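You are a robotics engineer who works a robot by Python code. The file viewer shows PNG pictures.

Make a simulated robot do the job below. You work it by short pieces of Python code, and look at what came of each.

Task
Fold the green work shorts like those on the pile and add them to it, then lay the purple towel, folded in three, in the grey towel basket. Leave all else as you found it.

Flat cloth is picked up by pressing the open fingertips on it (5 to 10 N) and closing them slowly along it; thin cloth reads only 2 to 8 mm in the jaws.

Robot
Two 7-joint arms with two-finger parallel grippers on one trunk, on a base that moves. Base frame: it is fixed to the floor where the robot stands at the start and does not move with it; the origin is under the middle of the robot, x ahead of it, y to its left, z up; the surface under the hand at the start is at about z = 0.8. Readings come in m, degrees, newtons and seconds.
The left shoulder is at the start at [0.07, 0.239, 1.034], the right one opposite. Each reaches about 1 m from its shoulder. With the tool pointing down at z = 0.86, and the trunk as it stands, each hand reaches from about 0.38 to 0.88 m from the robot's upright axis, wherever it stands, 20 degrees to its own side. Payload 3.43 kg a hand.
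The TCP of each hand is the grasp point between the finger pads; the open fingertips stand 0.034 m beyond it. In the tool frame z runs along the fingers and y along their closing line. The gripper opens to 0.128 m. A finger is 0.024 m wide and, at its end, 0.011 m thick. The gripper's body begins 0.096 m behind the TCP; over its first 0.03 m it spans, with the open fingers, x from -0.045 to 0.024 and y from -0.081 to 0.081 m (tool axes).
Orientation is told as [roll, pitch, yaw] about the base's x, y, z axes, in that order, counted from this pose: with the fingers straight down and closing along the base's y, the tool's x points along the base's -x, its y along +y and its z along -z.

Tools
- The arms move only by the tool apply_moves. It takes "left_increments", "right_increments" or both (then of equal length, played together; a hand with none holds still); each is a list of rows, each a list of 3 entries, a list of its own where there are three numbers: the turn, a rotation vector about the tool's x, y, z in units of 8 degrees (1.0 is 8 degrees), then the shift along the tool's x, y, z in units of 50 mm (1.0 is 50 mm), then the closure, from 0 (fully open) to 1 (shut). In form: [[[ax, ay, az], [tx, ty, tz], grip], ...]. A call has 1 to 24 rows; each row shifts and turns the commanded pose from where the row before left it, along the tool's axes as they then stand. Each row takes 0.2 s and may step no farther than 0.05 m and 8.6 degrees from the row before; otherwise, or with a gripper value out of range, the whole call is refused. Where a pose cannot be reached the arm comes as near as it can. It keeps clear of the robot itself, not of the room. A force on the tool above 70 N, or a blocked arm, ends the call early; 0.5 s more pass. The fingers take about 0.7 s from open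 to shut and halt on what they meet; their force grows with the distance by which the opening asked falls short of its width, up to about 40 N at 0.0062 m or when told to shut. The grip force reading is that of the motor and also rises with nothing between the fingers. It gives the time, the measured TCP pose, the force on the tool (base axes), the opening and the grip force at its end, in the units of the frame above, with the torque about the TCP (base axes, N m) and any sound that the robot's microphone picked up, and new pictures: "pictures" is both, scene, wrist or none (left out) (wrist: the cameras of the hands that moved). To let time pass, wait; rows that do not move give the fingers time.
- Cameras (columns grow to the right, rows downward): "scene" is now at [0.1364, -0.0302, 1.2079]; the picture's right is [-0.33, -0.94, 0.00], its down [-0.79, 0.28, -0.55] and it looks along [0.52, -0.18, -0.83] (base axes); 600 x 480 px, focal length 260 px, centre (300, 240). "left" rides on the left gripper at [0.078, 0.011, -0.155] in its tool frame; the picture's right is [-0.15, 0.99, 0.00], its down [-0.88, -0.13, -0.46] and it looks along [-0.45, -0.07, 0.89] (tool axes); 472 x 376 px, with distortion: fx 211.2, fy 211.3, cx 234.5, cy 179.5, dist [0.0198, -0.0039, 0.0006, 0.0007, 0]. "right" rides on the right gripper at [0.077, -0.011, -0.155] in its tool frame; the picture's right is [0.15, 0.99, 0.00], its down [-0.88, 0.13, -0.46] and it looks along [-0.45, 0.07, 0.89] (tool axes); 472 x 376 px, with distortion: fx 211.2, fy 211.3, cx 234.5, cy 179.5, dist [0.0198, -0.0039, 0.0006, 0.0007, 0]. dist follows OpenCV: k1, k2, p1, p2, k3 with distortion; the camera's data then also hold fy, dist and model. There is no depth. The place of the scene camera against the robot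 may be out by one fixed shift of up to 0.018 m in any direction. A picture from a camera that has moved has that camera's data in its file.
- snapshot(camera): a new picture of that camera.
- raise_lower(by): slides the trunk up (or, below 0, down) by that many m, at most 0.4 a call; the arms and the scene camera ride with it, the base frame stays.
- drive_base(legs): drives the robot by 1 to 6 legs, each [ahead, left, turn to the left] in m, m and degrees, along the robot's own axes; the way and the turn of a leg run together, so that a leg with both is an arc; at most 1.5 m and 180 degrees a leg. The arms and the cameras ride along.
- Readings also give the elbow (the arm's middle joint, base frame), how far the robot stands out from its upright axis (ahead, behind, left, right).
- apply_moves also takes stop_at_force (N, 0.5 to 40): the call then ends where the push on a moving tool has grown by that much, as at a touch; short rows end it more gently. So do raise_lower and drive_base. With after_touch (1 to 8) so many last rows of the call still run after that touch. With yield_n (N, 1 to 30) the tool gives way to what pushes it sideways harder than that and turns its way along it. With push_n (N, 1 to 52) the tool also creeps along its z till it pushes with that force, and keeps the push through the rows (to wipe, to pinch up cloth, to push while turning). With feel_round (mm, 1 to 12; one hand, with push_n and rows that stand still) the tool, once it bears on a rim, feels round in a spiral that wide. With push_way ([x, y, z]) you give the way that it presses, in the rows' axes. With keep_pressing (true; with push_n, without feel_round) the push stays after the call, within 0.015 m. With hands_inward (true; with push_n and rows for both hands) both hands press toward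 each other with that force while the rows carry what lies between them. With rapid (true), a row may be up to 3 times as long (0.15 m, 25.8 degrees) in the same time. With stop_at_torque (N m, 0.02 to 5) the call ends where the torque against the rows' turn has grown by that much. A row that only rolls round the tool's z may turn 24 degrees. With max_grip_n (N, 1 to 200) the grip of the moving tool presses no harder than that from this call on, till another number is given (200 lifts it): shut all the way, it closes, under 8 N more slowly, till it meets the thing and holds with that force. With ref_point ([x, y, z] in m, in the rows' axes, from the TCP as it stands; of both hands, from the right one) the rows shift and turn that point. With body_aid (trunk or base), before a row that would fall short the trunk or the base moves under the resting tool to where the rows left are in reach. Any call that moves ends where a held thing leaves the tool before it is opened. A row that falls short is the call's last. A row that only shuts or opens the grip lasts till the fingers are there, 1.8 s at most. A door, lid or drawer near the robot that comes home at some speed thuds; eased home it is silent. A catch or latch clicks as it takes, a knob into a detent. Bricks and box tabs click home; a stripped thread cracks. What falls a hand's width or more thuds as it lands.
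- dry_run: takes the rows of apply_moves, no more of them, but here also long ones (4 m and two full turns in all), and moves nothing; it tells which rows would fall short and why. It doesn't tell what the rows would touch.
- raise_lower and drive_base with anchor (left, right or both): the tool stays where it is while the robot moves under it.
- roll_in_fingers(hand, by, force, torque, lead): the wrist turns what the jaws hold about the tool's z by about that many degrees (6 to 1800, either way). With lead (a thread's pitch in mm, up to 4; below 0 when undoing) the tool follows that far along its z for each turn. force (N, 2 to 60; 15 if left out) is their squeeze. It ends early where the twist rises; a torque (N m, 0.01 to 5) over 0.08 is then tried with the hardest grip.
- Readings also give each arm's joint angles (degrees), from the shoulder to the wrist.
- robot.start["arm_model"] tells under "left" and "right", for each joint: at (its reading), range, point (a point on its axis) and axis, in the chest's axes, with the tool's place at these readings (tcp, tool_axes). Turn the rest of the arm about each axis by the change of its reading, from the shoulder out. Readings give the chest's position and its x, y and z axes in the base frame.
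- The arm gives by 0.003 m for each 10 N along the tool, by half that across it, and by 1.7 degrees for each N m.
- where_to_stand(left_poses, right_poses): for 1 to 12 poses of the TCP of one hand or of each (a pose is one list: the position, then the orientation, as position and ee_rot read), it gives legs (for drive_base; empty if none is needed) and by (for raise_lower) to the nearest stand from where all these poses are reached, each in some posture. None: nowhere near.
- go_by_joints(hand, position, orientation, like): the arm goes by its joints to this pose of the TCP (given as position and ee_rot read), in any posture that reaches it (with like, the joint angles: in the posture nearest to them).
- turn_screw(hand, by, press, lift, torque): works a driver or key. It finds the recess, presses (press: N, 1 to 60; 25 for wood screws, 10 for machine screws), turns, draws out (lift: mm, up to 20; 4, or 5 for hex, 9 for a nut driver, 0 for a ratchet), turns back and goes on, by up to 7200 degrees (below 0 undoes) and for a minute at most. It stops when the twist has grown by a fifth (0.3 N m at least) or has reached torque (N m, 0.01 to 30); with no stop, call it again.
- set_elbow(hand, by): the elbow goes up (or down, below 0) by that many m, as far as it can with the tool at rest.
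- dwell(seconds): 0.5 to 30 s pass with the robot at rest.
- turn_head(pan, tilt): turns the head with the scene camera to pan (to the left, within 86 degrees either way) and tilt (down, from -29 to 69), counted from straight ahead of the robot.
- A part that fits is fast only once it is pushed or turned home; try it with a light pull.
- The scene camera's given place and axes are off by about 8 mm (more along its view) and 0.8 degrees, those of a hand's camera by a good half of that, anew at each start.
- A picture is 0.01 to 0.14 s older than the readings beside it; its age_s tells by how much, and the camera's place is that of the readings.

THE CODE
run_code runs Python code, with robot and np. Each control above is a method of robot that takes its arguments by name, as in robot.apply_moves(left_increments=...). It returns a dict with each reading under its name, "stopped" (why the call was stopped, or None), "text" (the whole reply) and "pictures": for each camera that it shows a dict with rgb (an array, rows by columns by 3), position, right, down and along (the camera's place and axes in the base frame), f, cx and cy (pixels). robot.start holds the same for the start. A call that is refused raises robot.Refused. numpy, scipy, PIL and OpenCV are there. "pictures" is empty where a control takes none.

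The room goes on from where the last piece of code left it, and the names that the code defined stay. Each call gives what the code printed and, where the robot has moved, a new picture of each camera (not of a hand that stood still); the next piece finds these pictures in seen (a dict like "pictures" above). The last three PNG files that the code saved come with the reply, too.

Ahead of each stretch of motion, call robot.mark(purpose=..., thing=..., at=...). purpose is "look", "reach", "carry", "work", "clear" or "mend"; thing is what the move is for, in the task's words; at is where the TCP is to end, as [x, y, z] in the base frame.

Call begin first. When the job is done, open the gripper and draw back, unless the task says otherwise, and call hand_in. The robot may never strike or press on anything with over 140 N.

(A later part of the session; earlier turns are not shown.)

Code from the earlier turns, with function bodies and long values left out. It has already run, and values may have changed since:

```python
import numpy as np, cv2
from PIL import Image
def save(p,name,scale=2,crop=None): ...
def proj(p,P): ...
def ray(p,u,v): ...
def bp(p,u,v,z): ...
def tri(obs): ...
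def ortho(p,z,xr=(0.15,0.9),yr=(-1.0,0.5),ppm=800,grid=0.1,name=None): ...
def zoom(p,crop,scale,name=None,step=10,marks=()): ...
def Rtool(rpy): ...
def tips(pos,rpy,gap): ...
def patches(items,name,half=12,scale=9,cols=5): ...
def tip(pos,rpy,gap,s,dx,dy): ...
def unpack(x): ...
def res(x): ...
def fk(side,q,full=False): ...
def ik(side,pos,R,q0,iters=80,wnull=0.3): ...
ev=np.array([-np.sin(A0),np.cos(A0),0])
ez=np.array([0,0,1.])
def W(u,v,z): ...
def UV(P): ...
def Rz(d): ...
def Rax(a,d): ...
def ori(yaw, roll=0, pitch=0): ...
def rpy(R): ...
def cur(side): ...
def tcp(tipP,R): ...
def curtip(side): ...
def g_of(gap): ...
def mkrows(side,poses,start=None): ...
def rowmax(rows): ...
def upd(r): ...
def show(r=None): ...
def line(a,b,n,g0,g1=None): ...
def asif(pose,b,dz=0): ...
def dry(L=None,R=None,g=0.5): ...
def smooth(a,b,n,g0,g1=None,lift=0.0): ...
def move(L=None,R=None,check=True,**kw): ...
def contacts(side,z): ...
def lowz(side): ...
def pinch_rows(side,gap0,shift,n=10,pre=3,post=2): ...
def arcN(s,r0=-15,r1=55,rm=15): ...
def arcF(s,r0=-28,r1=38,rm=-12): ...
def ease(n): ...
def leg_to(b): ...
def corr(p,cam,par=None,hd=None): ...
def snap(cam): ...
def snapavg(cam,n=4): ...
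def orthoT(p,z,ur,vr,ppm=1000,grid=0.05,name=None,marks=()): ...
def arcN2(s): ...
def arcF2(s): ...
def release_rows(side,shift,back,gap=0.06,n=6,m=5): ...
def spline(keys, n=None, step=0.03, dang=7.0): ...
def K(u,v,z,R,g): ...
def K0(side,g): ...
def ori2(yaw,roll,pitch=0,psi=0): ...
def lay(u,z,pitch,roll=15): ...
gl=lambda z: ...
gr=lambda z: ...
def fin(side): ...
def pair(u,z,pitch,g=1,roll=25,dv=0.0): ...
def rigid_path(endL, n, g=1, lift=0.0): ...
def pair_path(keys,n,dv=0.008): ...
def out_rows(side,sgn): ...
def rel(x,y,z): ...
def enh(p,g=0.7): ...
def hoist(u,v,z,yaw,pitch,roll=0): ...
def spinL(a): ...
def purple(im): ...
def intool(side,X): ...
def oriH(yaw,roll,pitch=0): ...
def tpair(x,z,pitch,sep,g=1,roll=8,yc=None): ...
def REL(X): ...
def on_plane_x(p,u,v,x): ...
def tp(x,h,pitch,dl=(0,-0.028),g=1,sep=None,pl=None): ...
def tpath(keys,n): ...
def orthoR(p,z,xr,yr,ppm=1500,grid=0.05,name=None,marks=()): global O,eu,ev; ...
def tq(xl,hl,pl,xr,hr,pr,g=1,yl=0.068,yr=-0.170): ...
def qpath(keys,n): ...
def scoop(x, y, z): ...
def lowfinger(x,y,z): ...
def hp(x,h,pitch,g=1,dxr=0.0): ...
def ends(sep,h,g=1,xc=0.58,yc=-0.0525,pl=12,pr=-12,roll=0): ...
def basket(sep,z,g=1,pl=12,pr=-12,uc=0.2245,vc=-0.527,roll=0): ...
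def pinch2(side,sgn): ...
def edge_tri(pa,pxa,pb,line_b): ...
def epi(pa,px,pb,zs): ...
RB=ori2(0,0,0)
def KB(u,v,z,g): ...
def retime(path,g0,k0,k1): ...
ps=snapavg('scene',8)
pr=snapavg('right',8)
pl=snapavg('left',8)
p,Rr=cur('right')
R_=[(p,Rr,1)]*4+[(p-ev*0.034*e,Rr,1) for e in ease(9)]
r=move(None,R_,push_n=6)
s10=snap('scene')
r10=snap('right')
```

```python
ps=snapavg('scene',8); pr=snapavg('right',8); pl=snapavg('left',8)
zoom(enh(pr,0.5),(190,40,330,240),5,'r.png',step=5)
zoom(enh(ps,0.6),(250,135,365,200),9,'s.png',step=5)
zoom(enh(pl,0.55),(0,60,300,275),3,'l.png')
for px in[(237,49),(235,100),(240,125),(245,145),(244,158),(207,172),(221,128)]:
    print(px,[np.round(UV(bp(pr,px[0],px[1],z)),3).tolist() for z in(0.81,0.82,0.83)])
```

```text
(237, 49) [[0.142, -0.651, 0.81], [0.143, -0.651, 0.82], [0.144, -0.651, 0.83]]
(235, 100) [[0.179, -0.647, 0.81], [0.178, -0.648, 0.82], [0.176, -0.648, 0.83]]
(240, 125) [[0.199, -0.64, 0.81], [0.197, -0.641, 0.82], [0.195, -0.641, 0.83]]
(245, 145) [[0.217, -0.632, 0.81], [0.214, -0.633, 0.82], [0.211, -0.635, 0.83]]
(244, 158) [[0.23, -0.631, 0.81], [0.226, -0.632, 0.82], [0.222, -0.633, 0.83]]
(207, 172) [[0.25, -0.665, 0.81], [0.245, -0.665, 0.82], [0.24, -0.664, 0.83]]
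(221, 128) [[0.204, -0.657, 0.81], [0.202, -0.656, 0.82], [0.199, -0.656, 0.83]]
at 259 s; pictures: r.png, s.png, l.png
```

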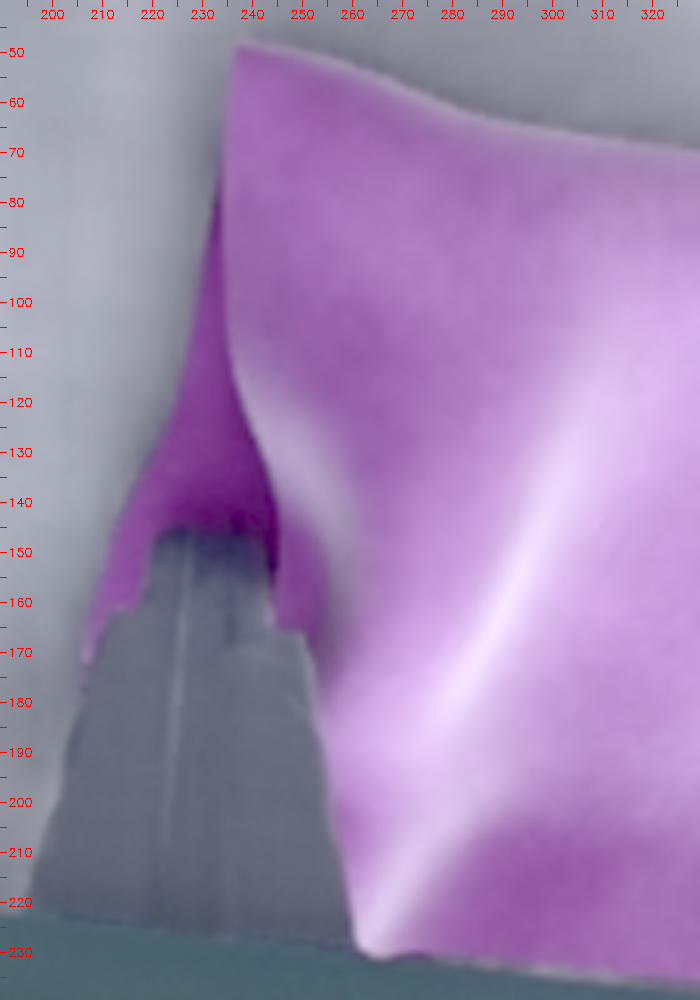

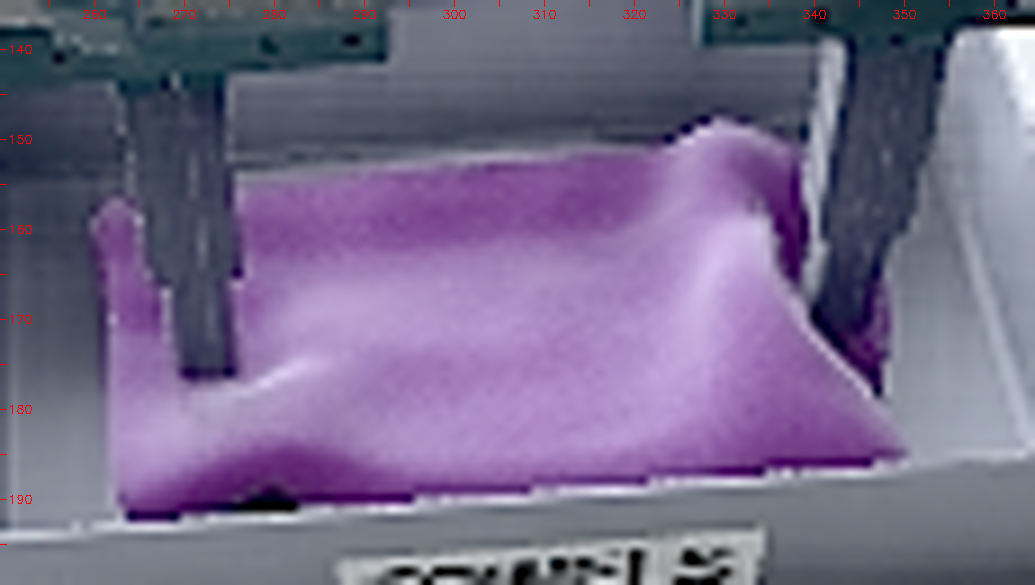

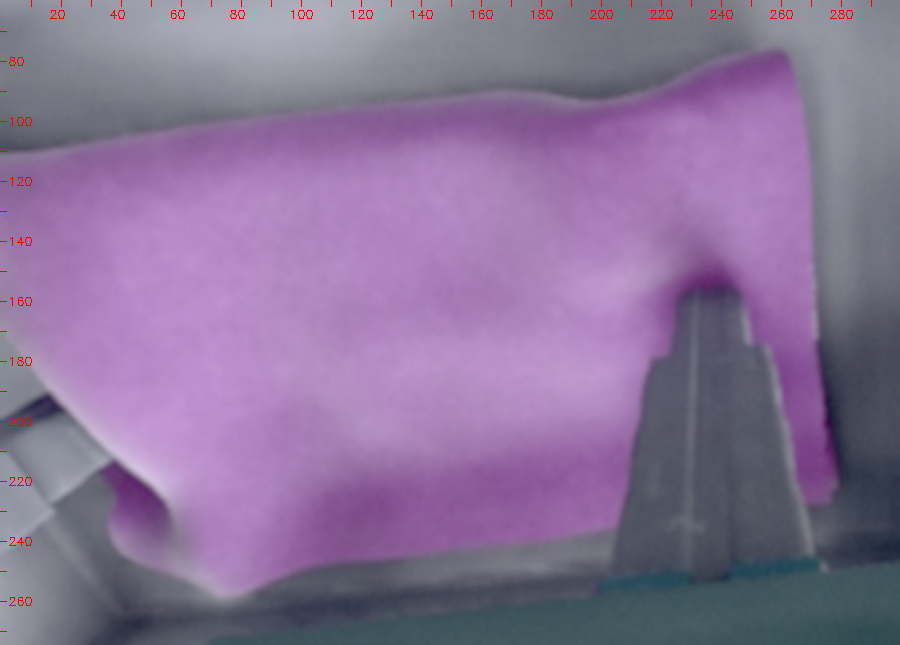

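```python
R_=spline([K0('right',1),KB(0.232,-0.641,0.825,1),KB(0.233,-0.638,0.858,1)],5)
robot.mark(purpose='mend',thing='purple towel, raised right end',at=R_[-1][0].tolist())
r=move(None,R_); show(r)
ps=snapavg('scene',6); pr=snapavg('right',6); pl=snapavg('left',6)
zoom(enh(pr,0.5),(190,60,330,240),5,'r.png',step=5)
zoom(enh(ps,0.6),(250,135,365,200),9,'s.png',step=5)
zoom(enh(pl,0.55),(0,60,300,275),3,'l.png')
```

```text
stopped: None  t 260.1
   left_still pressing with : 5
   right joints allow a turn about the tool's z of : [310.0, -30.0]
left tip [ 0.7424 -0.567   0.8169] uv [ 0.2253 -0.4265] rpy [-0.2, 0.0, 4.1] F [0.3, -0.4, 4.4] gap 0.0 gf 31.3 q [77.9, 4.2, -90.1, 53.4, -99.2, 81.7, -129.9] elb [0.483, -0.348, 1.143]
right tip [ 0.7652 -0.7792  0.8549] uv [ 0.2332 -0.6397] rpy [0.0, 0.4, 3.9] F [-0.2, -0.1, -1.3] gap 0.0 gf 31.0 q [88.1, 25.5, -104.5, 66.3, -85.3, 75.5, -139.8] elb [0.504, -0.982, 1.2119]
base [0.0094, -0.618, 4.0] chest [0.0158, -0.6187, 1.2324]
at 260 s; pictures: scene, right, r.png, s.png, l.png
```

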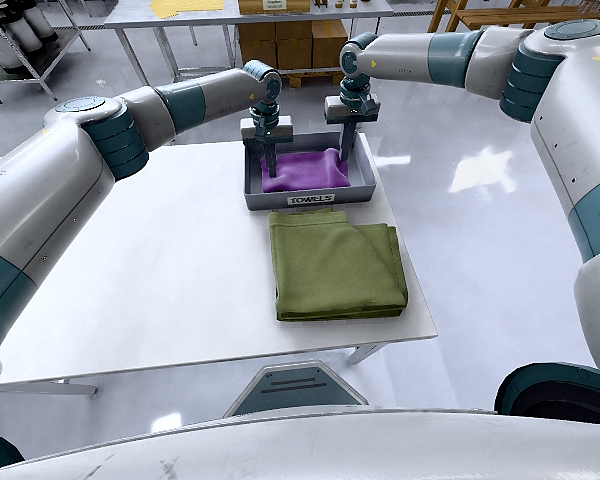

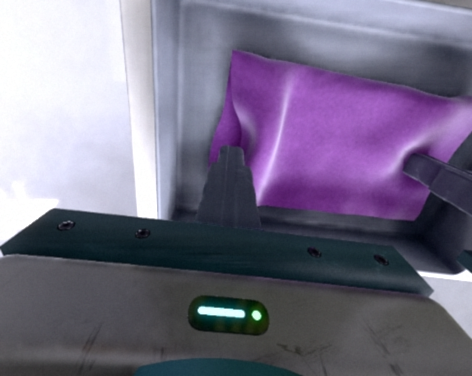

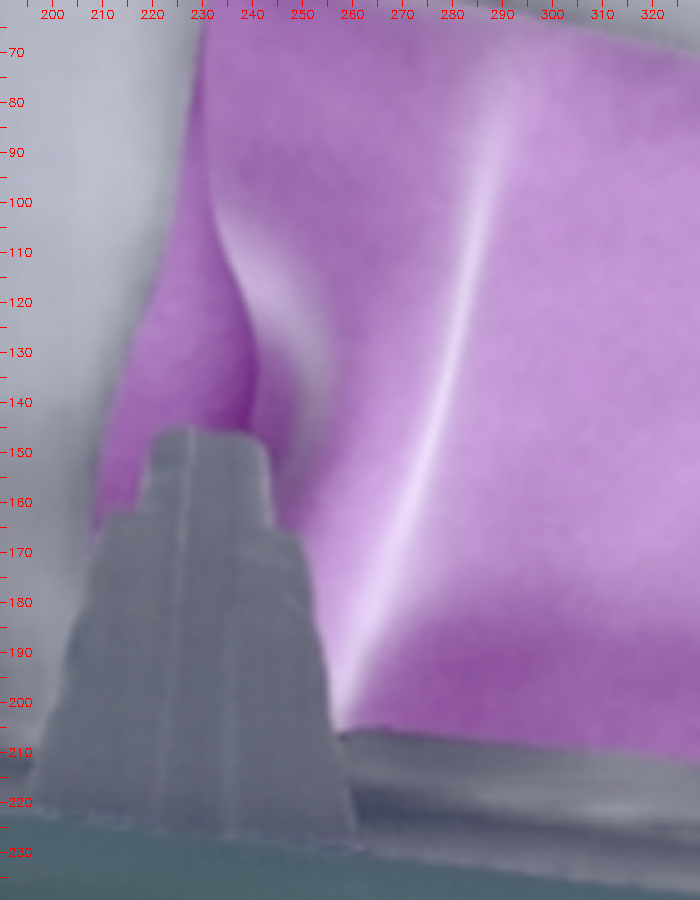

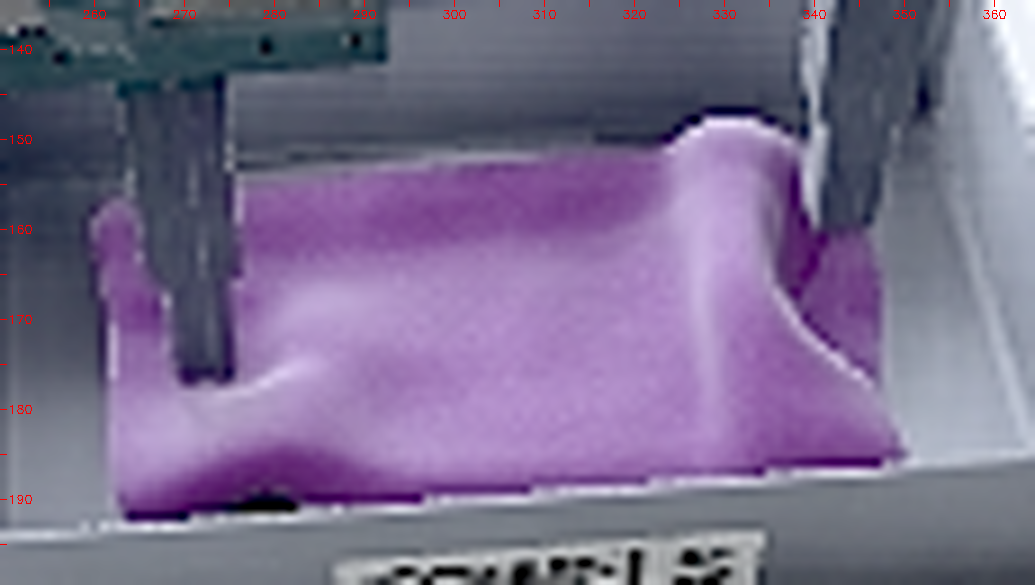

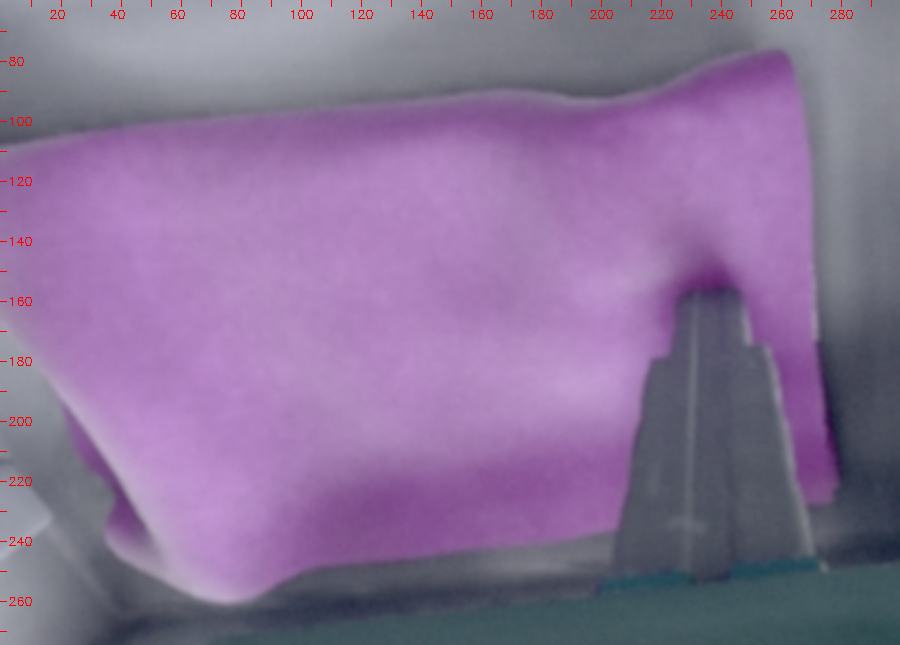

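```python
X_,e=tri([(pr,264,150),(ps,331,160)]);print('crest',UV(X_),e)
print('foot',UV(bp(pr,240,145,0.813)))
g=g_of(0.056)
R_=spline([K0('right',1),KB(0.233,-0.626,0.861,g),KB(0.233,-0.613,0.856,g),KB(0.233,-0.611,0.822,g)],9)
R_=[(p,R,float(np.interp(i,[0,1],[0.75,g]))) for i,(p,R,_) in enumerate(R_)]
R_+=[R_[-1]]
robot.mark(purpose='mend',thing='purple towel, raised right end',at=R_[-1][0].tolist())
r=move(None,R_); show(r)
s10=snap('scene');r10=snap('right')
Image.fromarray(np.hstack([zoom(enh(r10,0.6),(170,30,350,240),3),zoom(enh(s10,0.7),(290,130,370,200),9)])).save('b.png')
```

```text
crest [ 0.2239 -0.6052  0.8528] [array([2.8, 2.6]), array([1.1, 0.7])]
foot [ 0.2323 -0.6289  0.813 ]
stopped: None  t 262.3
   left_still pressing with : 5
   right joints allow a turn about the tool's z of : [310.0, -30.0]
left tip [ 0.7422 -0.5669  0.8168] uv [ 0.2251 -0.4264] rpy [-0.2, 0.1, 4.1] F [0.3, -0.2, 4.5] gap 0.0 gf 31.2 q [77.9, 4.2, -90.1, 53.4, -99.2, 81.7, -129.9] elb [0.483, -0.348, 1.143]
right tip [ 0.763  -0.7502  0.8215] uv [ 0.2331 -0.6107] rpy [-0.2, 0.0, 4.1] F [-0.1, -0.1, 0.1] gap 0.056 gf 0.1 q [85.3, 22.2, -104.8, 64.2, -87.1, 73.2, -138.1] elb [0.51, -0.958, 1.191]
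base [0.0094, -0.618, 4.0] chest [0.0158, -0.6186, 1.2324]
at 262 s; pictures: scene, right, b.png
```

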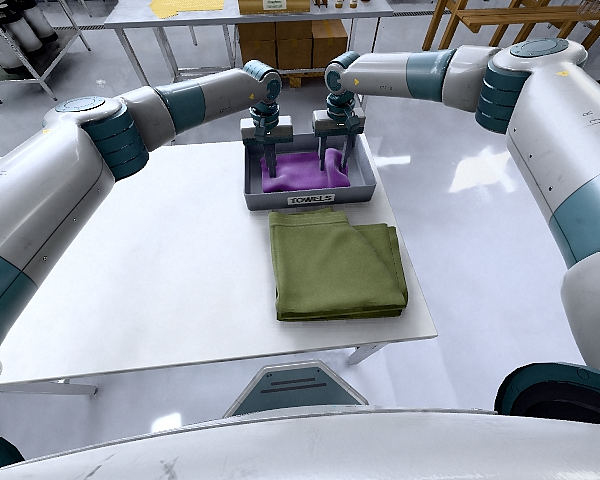

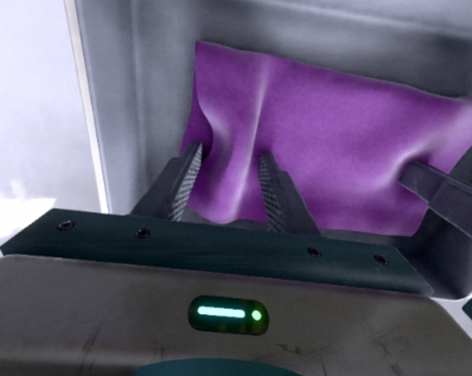

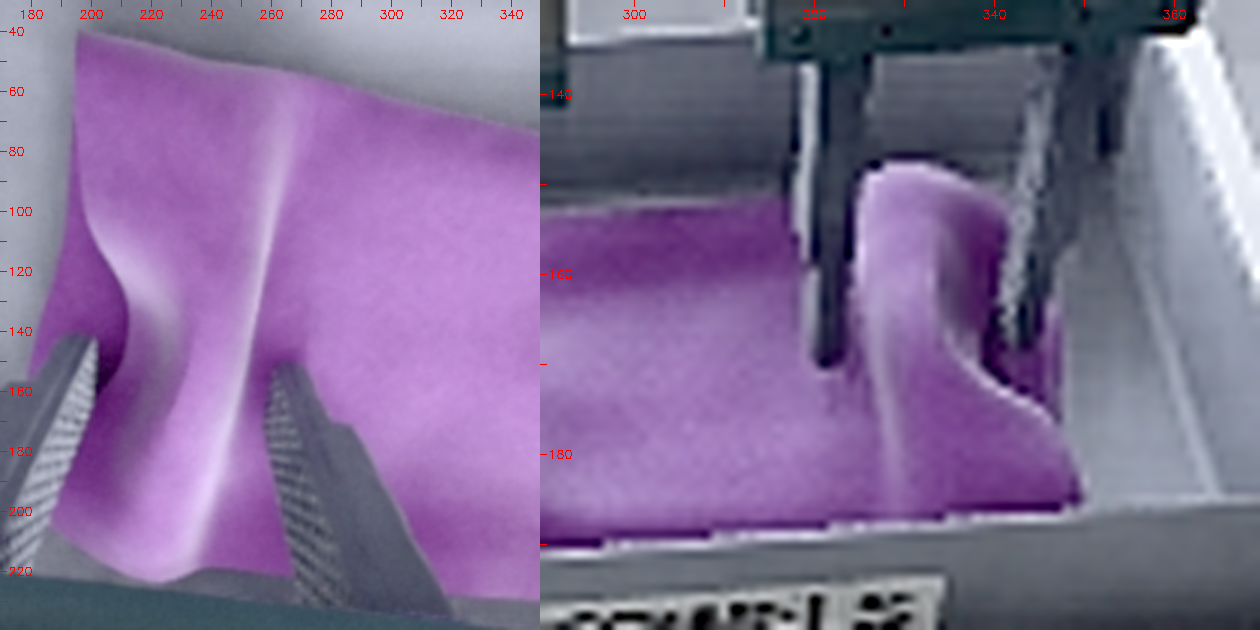

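```python
p,Rr=cur('right')
R_=[(p,Rr,g_of(0.056*(1-k/5))) for k in range(1,6)]+[(p,Rr,1)]*2+[(p+(ez*0.04+ev*0.002)*e,Rr,1) for e in ease(5)]
robot.mark(purpose='mend',thing='purple towel, raised right end',at=R_[-1][0].tolist())
r=move(None,R_); show(r)
ps=snapavg('scene',6); pr=snapavg('right',6); pl=snapavg('left',6)
zoom(enh(pr,0.5),(170,50,330,240),5,'r.png',step=5)
zoom(enh(ps,0.6),(250,130,365,200),9,'s.png',step=5)
zoom(enh(pl,0.55),(0,60,300,290),3,'l.png')
```

```text
stopped: None  t 266.3
   left_still pressing with : 5
   right joints allow a turn about the tool's z of : [310.0, -30.0]
left tip [ 0.7422 -0.5686  0.817 ] uv [ 0.2249 -0.428 ] rpy [-0.5, 0.1, 4.0] F [0.1, -3.3, 4.5] gap 0.0 gf 31.3 q [77.9, 4.2, -90.0, 53.4, -99.1, 81.6, -129.9] elb [0.483, -0.348, 1.142]
right tip [ 0.7623 -0.7474  0.8609] uv [ 0.2325 -0.6078] rpy [-0.1, -0.1, 4.1] F [-0.4, 4.1, -1.7] gap 0.009 gf 40.4 q [88.3, 23.1, -103.8, 66.9, -86.1, 76.0, -136.8] elb [0.509, -0.965, 1.213]
base [0.0094, -0.618, 4.0] chest [0.0158, -0.6184, 1.2324]
at 266 s; pictures: scene, right, r.png, s.png, l.png
```

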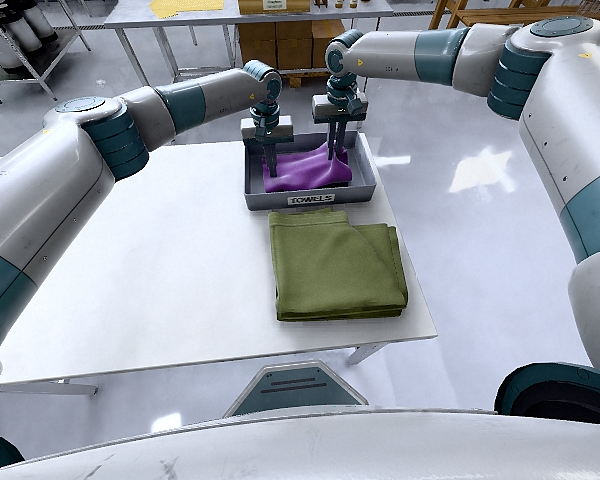

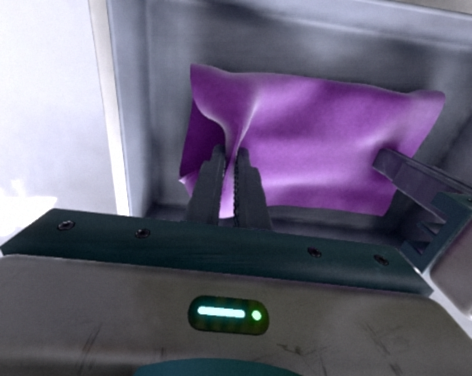

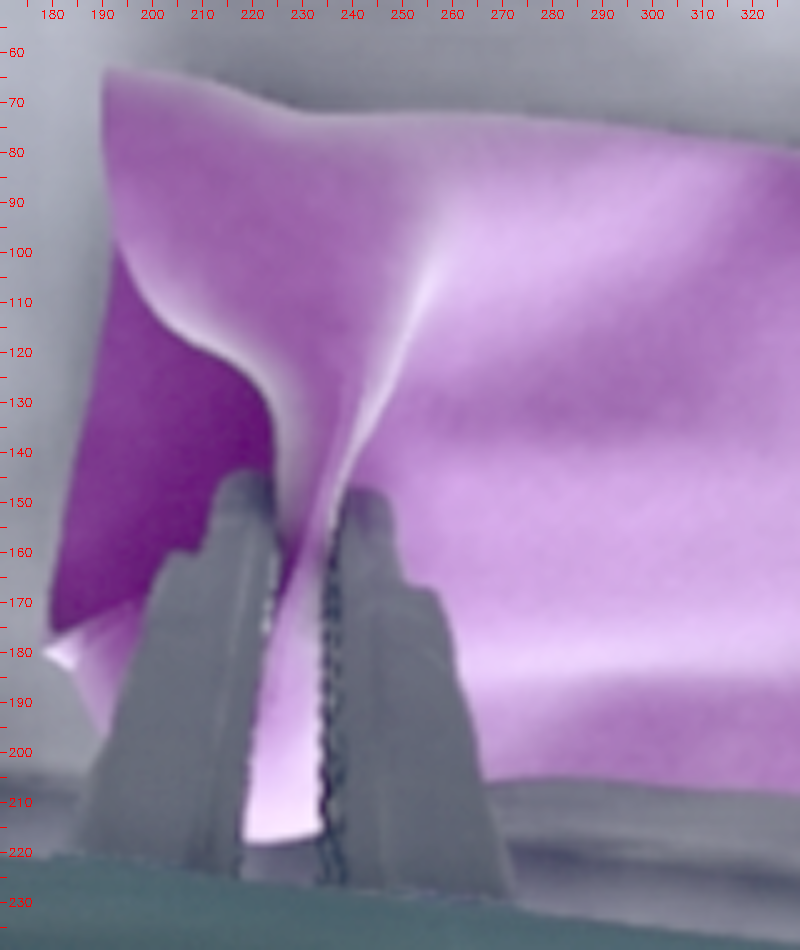

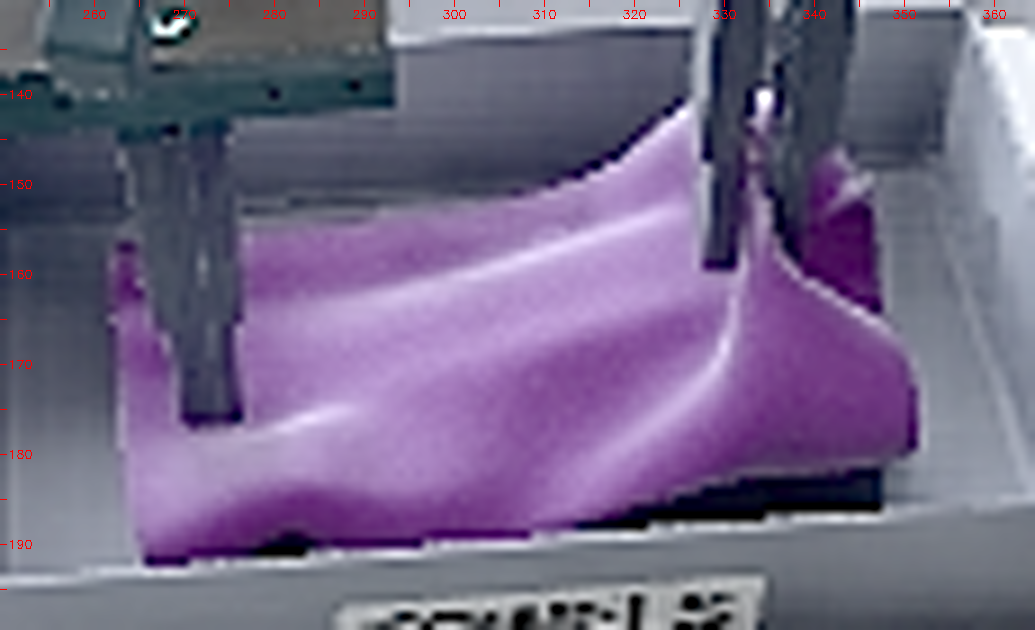

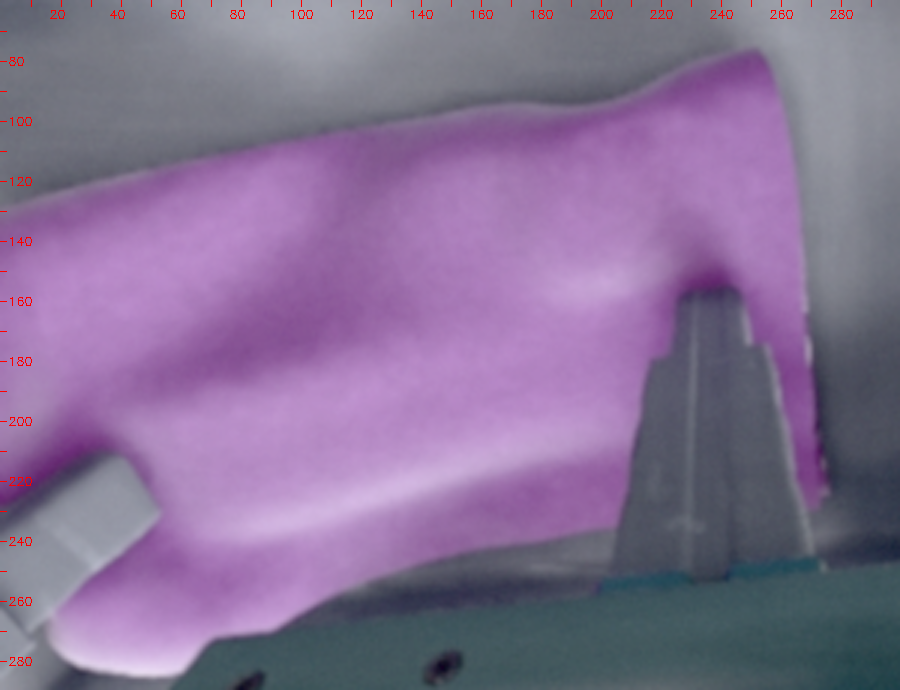

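```python
for n,o in [('NR',[(pr,190.5,63.5),(ps,351.5,179)]),('FRtop',[(pr,179,180),(ps,346,149.5)])]:
    X_,e=tri(o);print(n,UV(X_),e)
zs=[0.81,0.82,0.83,0.84,0.85,0.86]
mk=[]
for px in[(188.5,120),(184,145),(180,170),(212,119),(224,135)]:
    mk+=epi(pr,px,ps,zs); print(px,[np.round(UV(bp(pr,px[0],px[1],z)),3).tolist() for z in(0.81,0.83,0.85)])
zoom(enh(ps,0.55),(318,135,362,195),16,'a.png',marks=mk,step=5)
zoom(enh(pr,0.35),(170,90,250,210),8,'r.png',step=5)
```

```text
NR [ 0.1584 -0.6529  0.8386] [array([0.6, 0.2]), array([ 0.2, -0. ])]
FRtop [ 0.2693 -0.6569  0.8517] [array([0.8, 0.3]), array([0.3, 0. ])]
(188.5, 120) [[0.214, -0.658, 0.81], [0.21, -0.655, 0.83], [0.205, -0.651, 0.85]]
(184, 145) [[0.244, -0.662, 0.81], [0.237, -0.658, 0.83], [0.23, -0.654, 0.85]]
(180, 170) [[0.278, -0.666, 0.81], [0.268, -0.662, 0.83], [0.258, -0.657, 0.85]]
(212, 119) [[0.209, -0.632, 0.81], [0.205, -0.631, 0.83], [0.201, -0.629, 0.85]]
(224, 135) [[0.225, -0.617, 0.81], [0.22, -0.616, 0.83], [0.214, -0.616, 0.85]]
at 266 s; pictures: a.png, r.png
```

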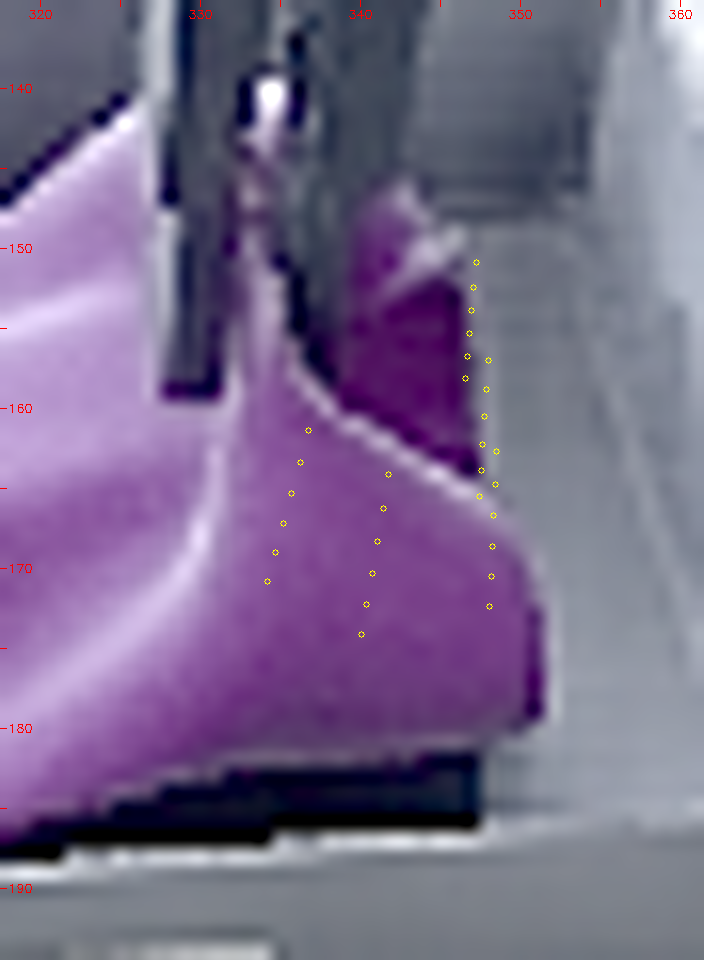

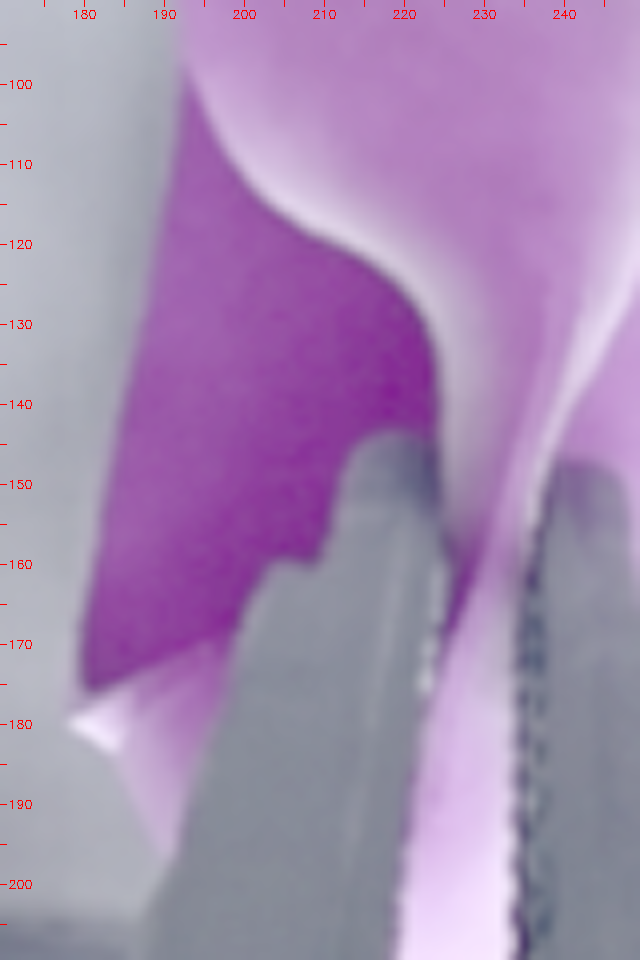

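```python
p,Rr=cur('right')
R_=[(p,Rr,g_of(0.085))]*4
robot.mark(purpose='clear',thing='purple towel in the basket',at=p.tolist())
r=move(None,R_); show(r)
ps=snapavg('scene',6); pr=snapavg('right',6); pl=snapavg('left',6)
zoom(enh(pr,0.5),(150,30,450,240),3,'r.png',step=10)
zoom(enh(ps,0.6),(250,130,365,200),9,'s.png',step=5)
zoom(enh(pl,0.55),(0,60,300,290),3,'l.png')
```

```text
stopped: None  t 268.1
   left_mean force : [-0.13, -1.51, 4.48]
   left_still pressing with : 5
   right_mean force : [0.34, 0.06, -0.62]
   right joints allow a turn about the tool's z of : [310.0, -30.0]
left tip [ 0.7422 -0.5675  0.8166] uv [ 0.225  -0.4269] rpy [-0.3, 0.1, 4.0] F [-0.3, -1.5, 4.4] gap 0.0 gf 31.3 q [77.9, 4.2, -90.1, 53.4, -99.1, 81.6, -129.9] elb [0.483, -0.348, 1.142]
right tip [ 0.7617 -0.7473  0.8607] uv [ 0.232  -0.6077] rpy [0.1, 0.1, 3.9] F [0.6, -0.6, -0.3] gap 0.085 gf 0.1 q [88.2, 23.1, -103.6, 66.7, -85.9, 76.1, -136.9] elb [0.509, -0.965, 1.213]
base [0.0094, -0.618, 4.0] chest [0.0158, -0.6187, 1.2324]
at 268 s; pictures: scene, right, r.png, s.png, l.png
```

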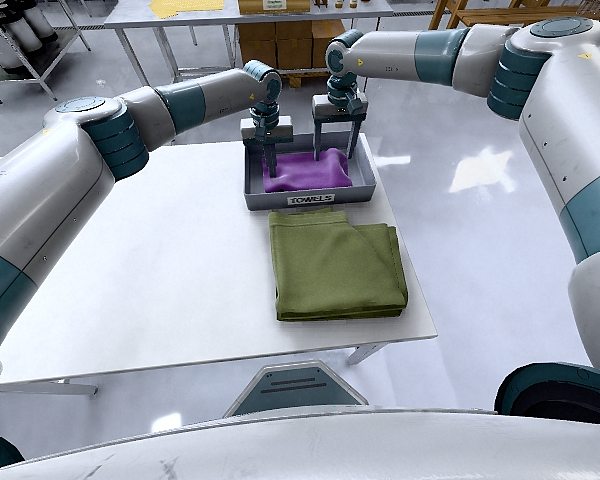

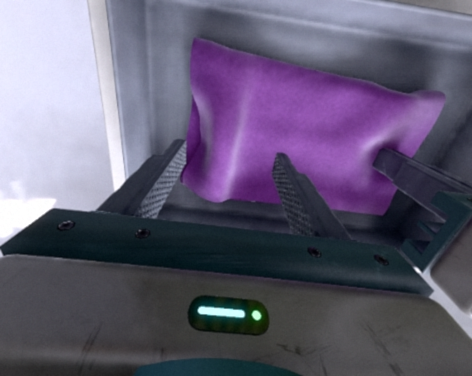

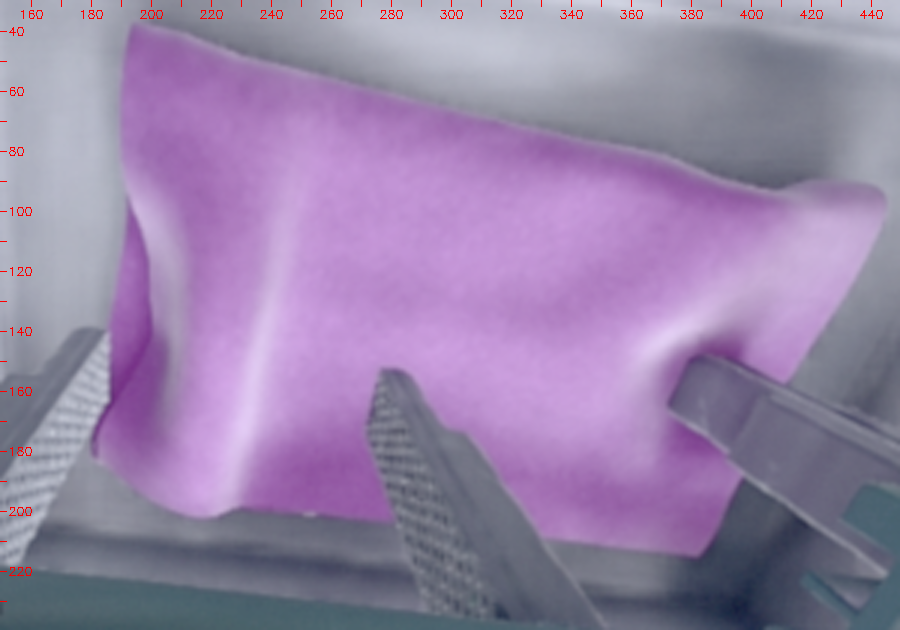

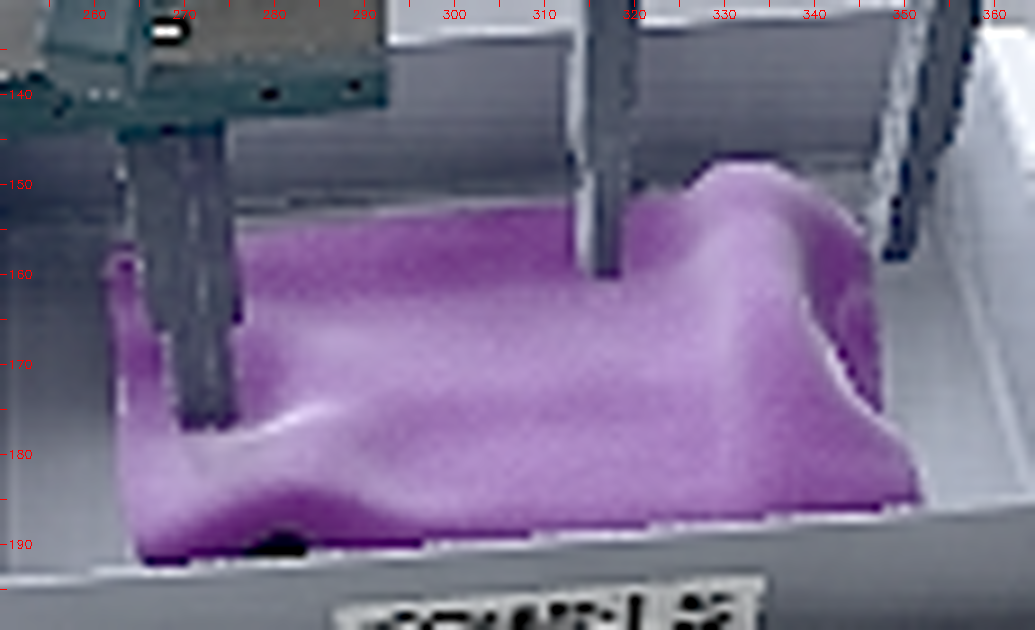

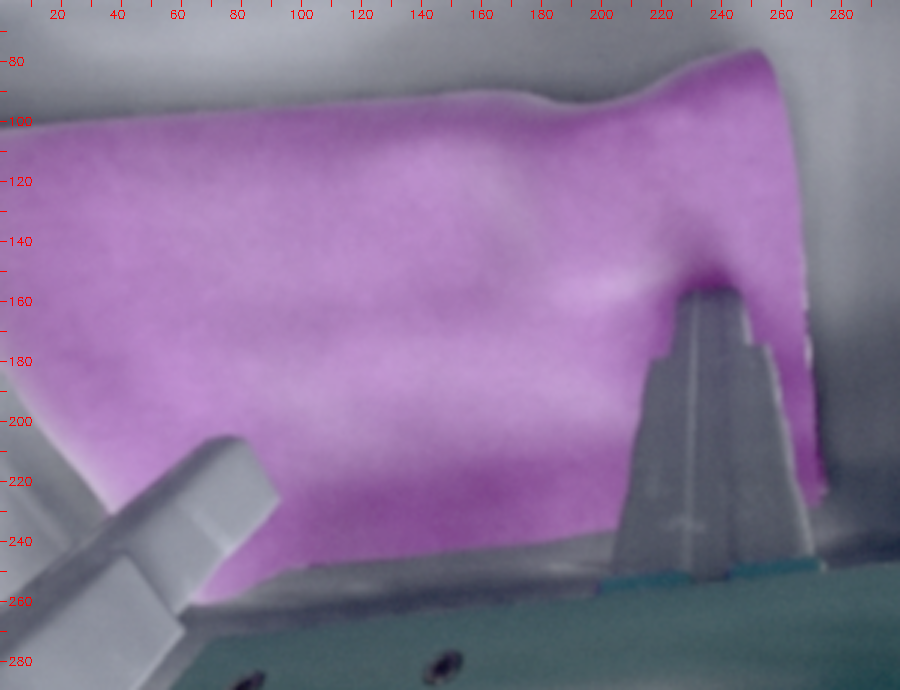

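```python
for n,o in [('NR',[(pr,194,37.5),(ps,352,186)]),('FR',[(pr,181,181),(ps,346.3,158)]),('crest far',[(pr,218,202),(ps,332,147.5)]),('NL',[(pl,252,77),(pr,444,96)]),('FL',[(pl,273,229),(pr,383,215)])]:
    X_,e=tri(o);print(n,UV(X_),e)
zs=[0.81,0.82,0.83,0.84,0.85]
mk=[]
for px in[(192,95),(199,120),(200,140),(190,160),(220,140)]:
    mk+=epi(pr,px,ps,zs); print(px,[np.round(UV(bp(pr,px[0],px[1],z)),3).tolist() for z in(0.81,0.83,0.85)])
zoom(enh(ps,0.55),(318,138,362,195),16,'a.png',marks=mk,step=5)
zoom(enh(pr,0.45),(170,60,260,210),6,'r.png',step=5)
Image.fromarray(orthoT(enh(pr,0.6),0.818,(0.10,0.36),(-0.71,-0.34),2400,grid=0.02)).save('o.png')
```

```text
NR [ 0.1377 -0.6516  0.8318] [array([0.8, 0.3]), array([ 0.2, -0. ])]
FR [ 0.3041 -0.6712  0.7875] [array([-1.7, -0.6]), array([-0.8, -0.1])]
crest far [ 0.2935 -0.6156  0.8445] [array([-1.4, -1.3]), array([-0.6, -0.4])]
NL [ 0.1508 -0.4051  0.8262] [array([0.2, 1. ]), array([ 0.3, -0.7])]
FL [ 0.2961 -0.3991  0.8277] [array([0. , 0.1]), array([-0., -0.])]
(192, 95) [[0.187, -0.655, 0.81], [0.184, -0.652, 0.83], [0.182, -0.649, 0.85]]
(199, 120) [[0.212, -0.646, 0.81], [0.207, -0.644, 0.83], [0.203, -0.641, 0.85]]
(200, 140) [[0.235, -0.644, 0.81], [0.228, -0.641, 0.83], [0.222, -0.639, 0.85]]
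(190, 160) [[0.262, -0.654, 0.81], [0.253, -0.651, 0.83], [0.244, -0.648, 0.85]]
(220, 140) [[0.231, -0.62, 0.81], [0.225, -0.62, 0.83], [0.219, -0.62, 0.85]]
at 268 s; pictures: a.png, r.png, o.png
```

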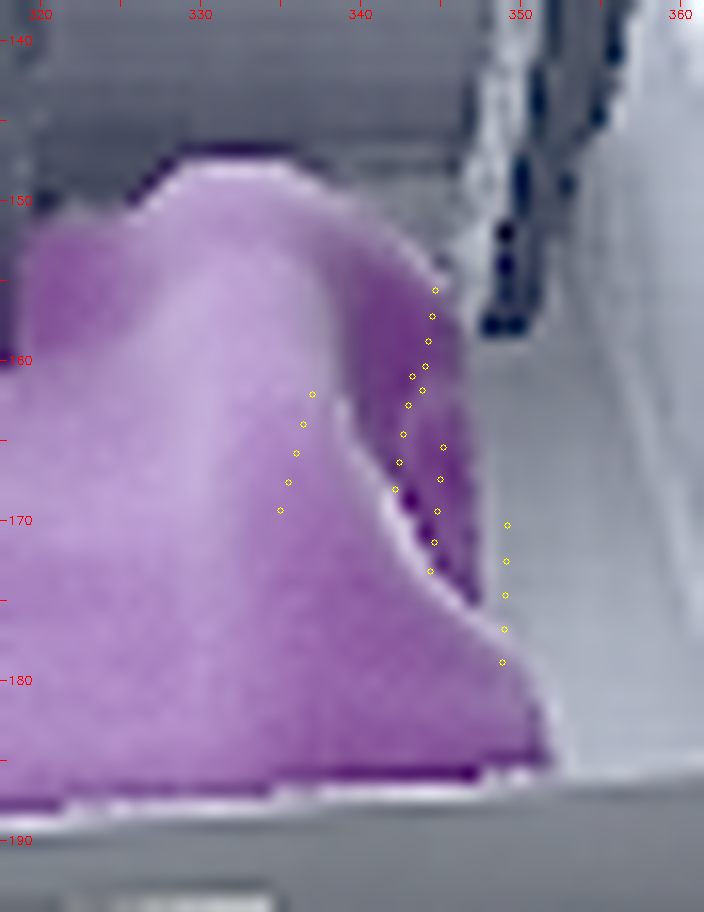

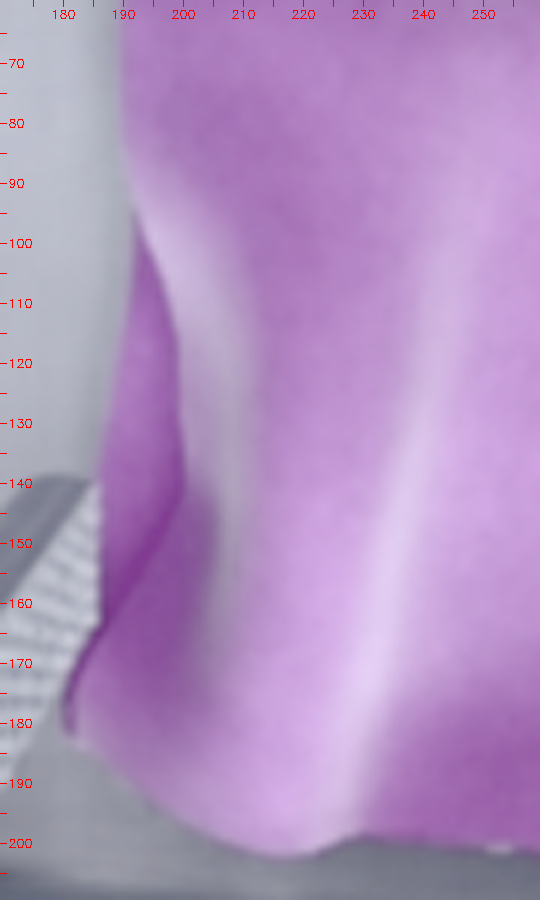

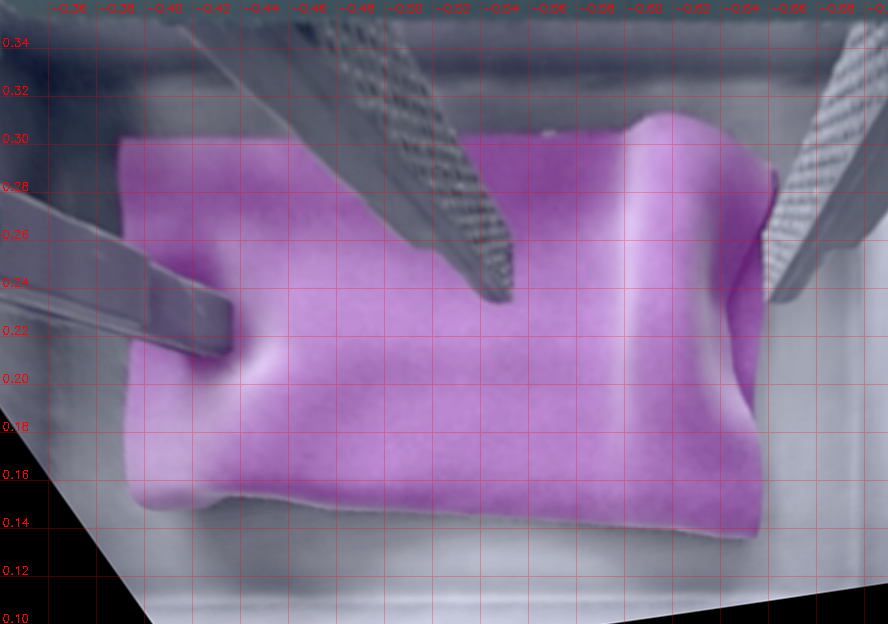

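```python
Rt=ori2(0,6,0)
A=spline([K0('right',g_of(0.085)),K(0.240,-0.578,0.852,Rt,1),K(0.243,-0.570,0.834,Rt,1),K(0.244,-0.572,0.8205,Rt,1)],8)
A=[(p,R,float(np.interp(i,[0,2],[0.7,1]))) for i,(p,R,_) in enumerate(A)]
B=spline([A[-1],K(0.246,-0.60,0.819,RB,1),K(0.248,-0.64,0.8185,ori2(0,-4,0),1),K(0.249,-0.668,0.8185,ori2(0,-6,0),1)],13)
print([np.round(UV(p+R[:,2]*0.034),3).tolist() for p,R,g in A+B])
print('body side of right hand at start', UV(A[-1][0]-A[-1][1][:,2]*0.096+A[-1][1][:,1]*0.066), 'left', UV(cur('left')[0]-cur('left')[1][:,2]*0.096-cur('left')[1][:,1]*0.066))
```

```text
[[0.234, -0.601, 0.86], [0.236, -0.592, 0.859], [0.238, -0.584, 0.855], [0.24, -0.577, 0.851], [0.242, -0.572, 0.842], [0.243, -0.57, 0.833], [0.244, -0.571, 0.826], [0.244, -0.572, 0.82], [0.244, -0.577, 0.82], [0.245, -0.583, 0.82], [0.245, -0.59, 0.819], [0.246, -0.598, 0.819], [0.246, -0.607, 0.819], [0.247, -0.616, 0.819], [0.247, -0.625, 0.819], [0.248, -0.634, 0.819], [0.248, -0.643, 0.818], [0.248, -0.651, 0.818], [0.249, -0.658, 0.818], [0.249, -0.664, 0.818], [0.249, -0.668, 0.818]]
body side of right hand at start [ 0.244  -0.52    0.9567] left [ 0.2252 -0.4922  0.9469]
at 268 s; pictures: none, as the robot has not moved
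```

```python
robot.mark(purpose='work',thing='purple towel, smoothing its right end',at=B[-1][0].tolist())
r=move(None,A+B); show(r)
ps=snapavg('scene',6); pr=snapavg('right',6); pl=snapavg('left',6)
zoom(enh(pr,0.5),(170,30,470,240),3,'r.png',step=10)
zoom(enh(ps,0.6),(250,130,365,200),9,'s.png',step=5)
zoom(enh(pl,0.55),(0,60,300,290),3,'l.png')
```

```text
stopped: None  t 272.8
   left_still pressing with : 5
   right joints allow a turn about the tool's z of : [310.0, -20.0]
left tip [ 0.742  -0.5673  0.8166] uv [ 0.2249 -0.4268] rpy [-0.2, 0.1, 4.0] F [-0.1, -1.0, 4.5] gap 0.0 gf 31.1 q [77.9, 4.2, -90.1, 53.4, -99.1, 81.7, -129.9] elb [0.483, -0.348, 1.142]
right tip [ 0.784  -0.8081  0.8197] uv [ 0.2501 -0.6699] rpy [-6.3, -0.1, 4.4] F [-0.7, 0.2, -0.3] gap 0.0 gf 31.3 q [85.4, 22.5, -106.1, 59.2, -89.9, 75.9, -142.7] elb [0.509, -0.961, 1.191]
base [0.0094, -0.618, 4.0] chest [0.0158, -0.6188, 1.2324]
at 273 s; pictures: scene, right, r.png, s.png, l.png
```

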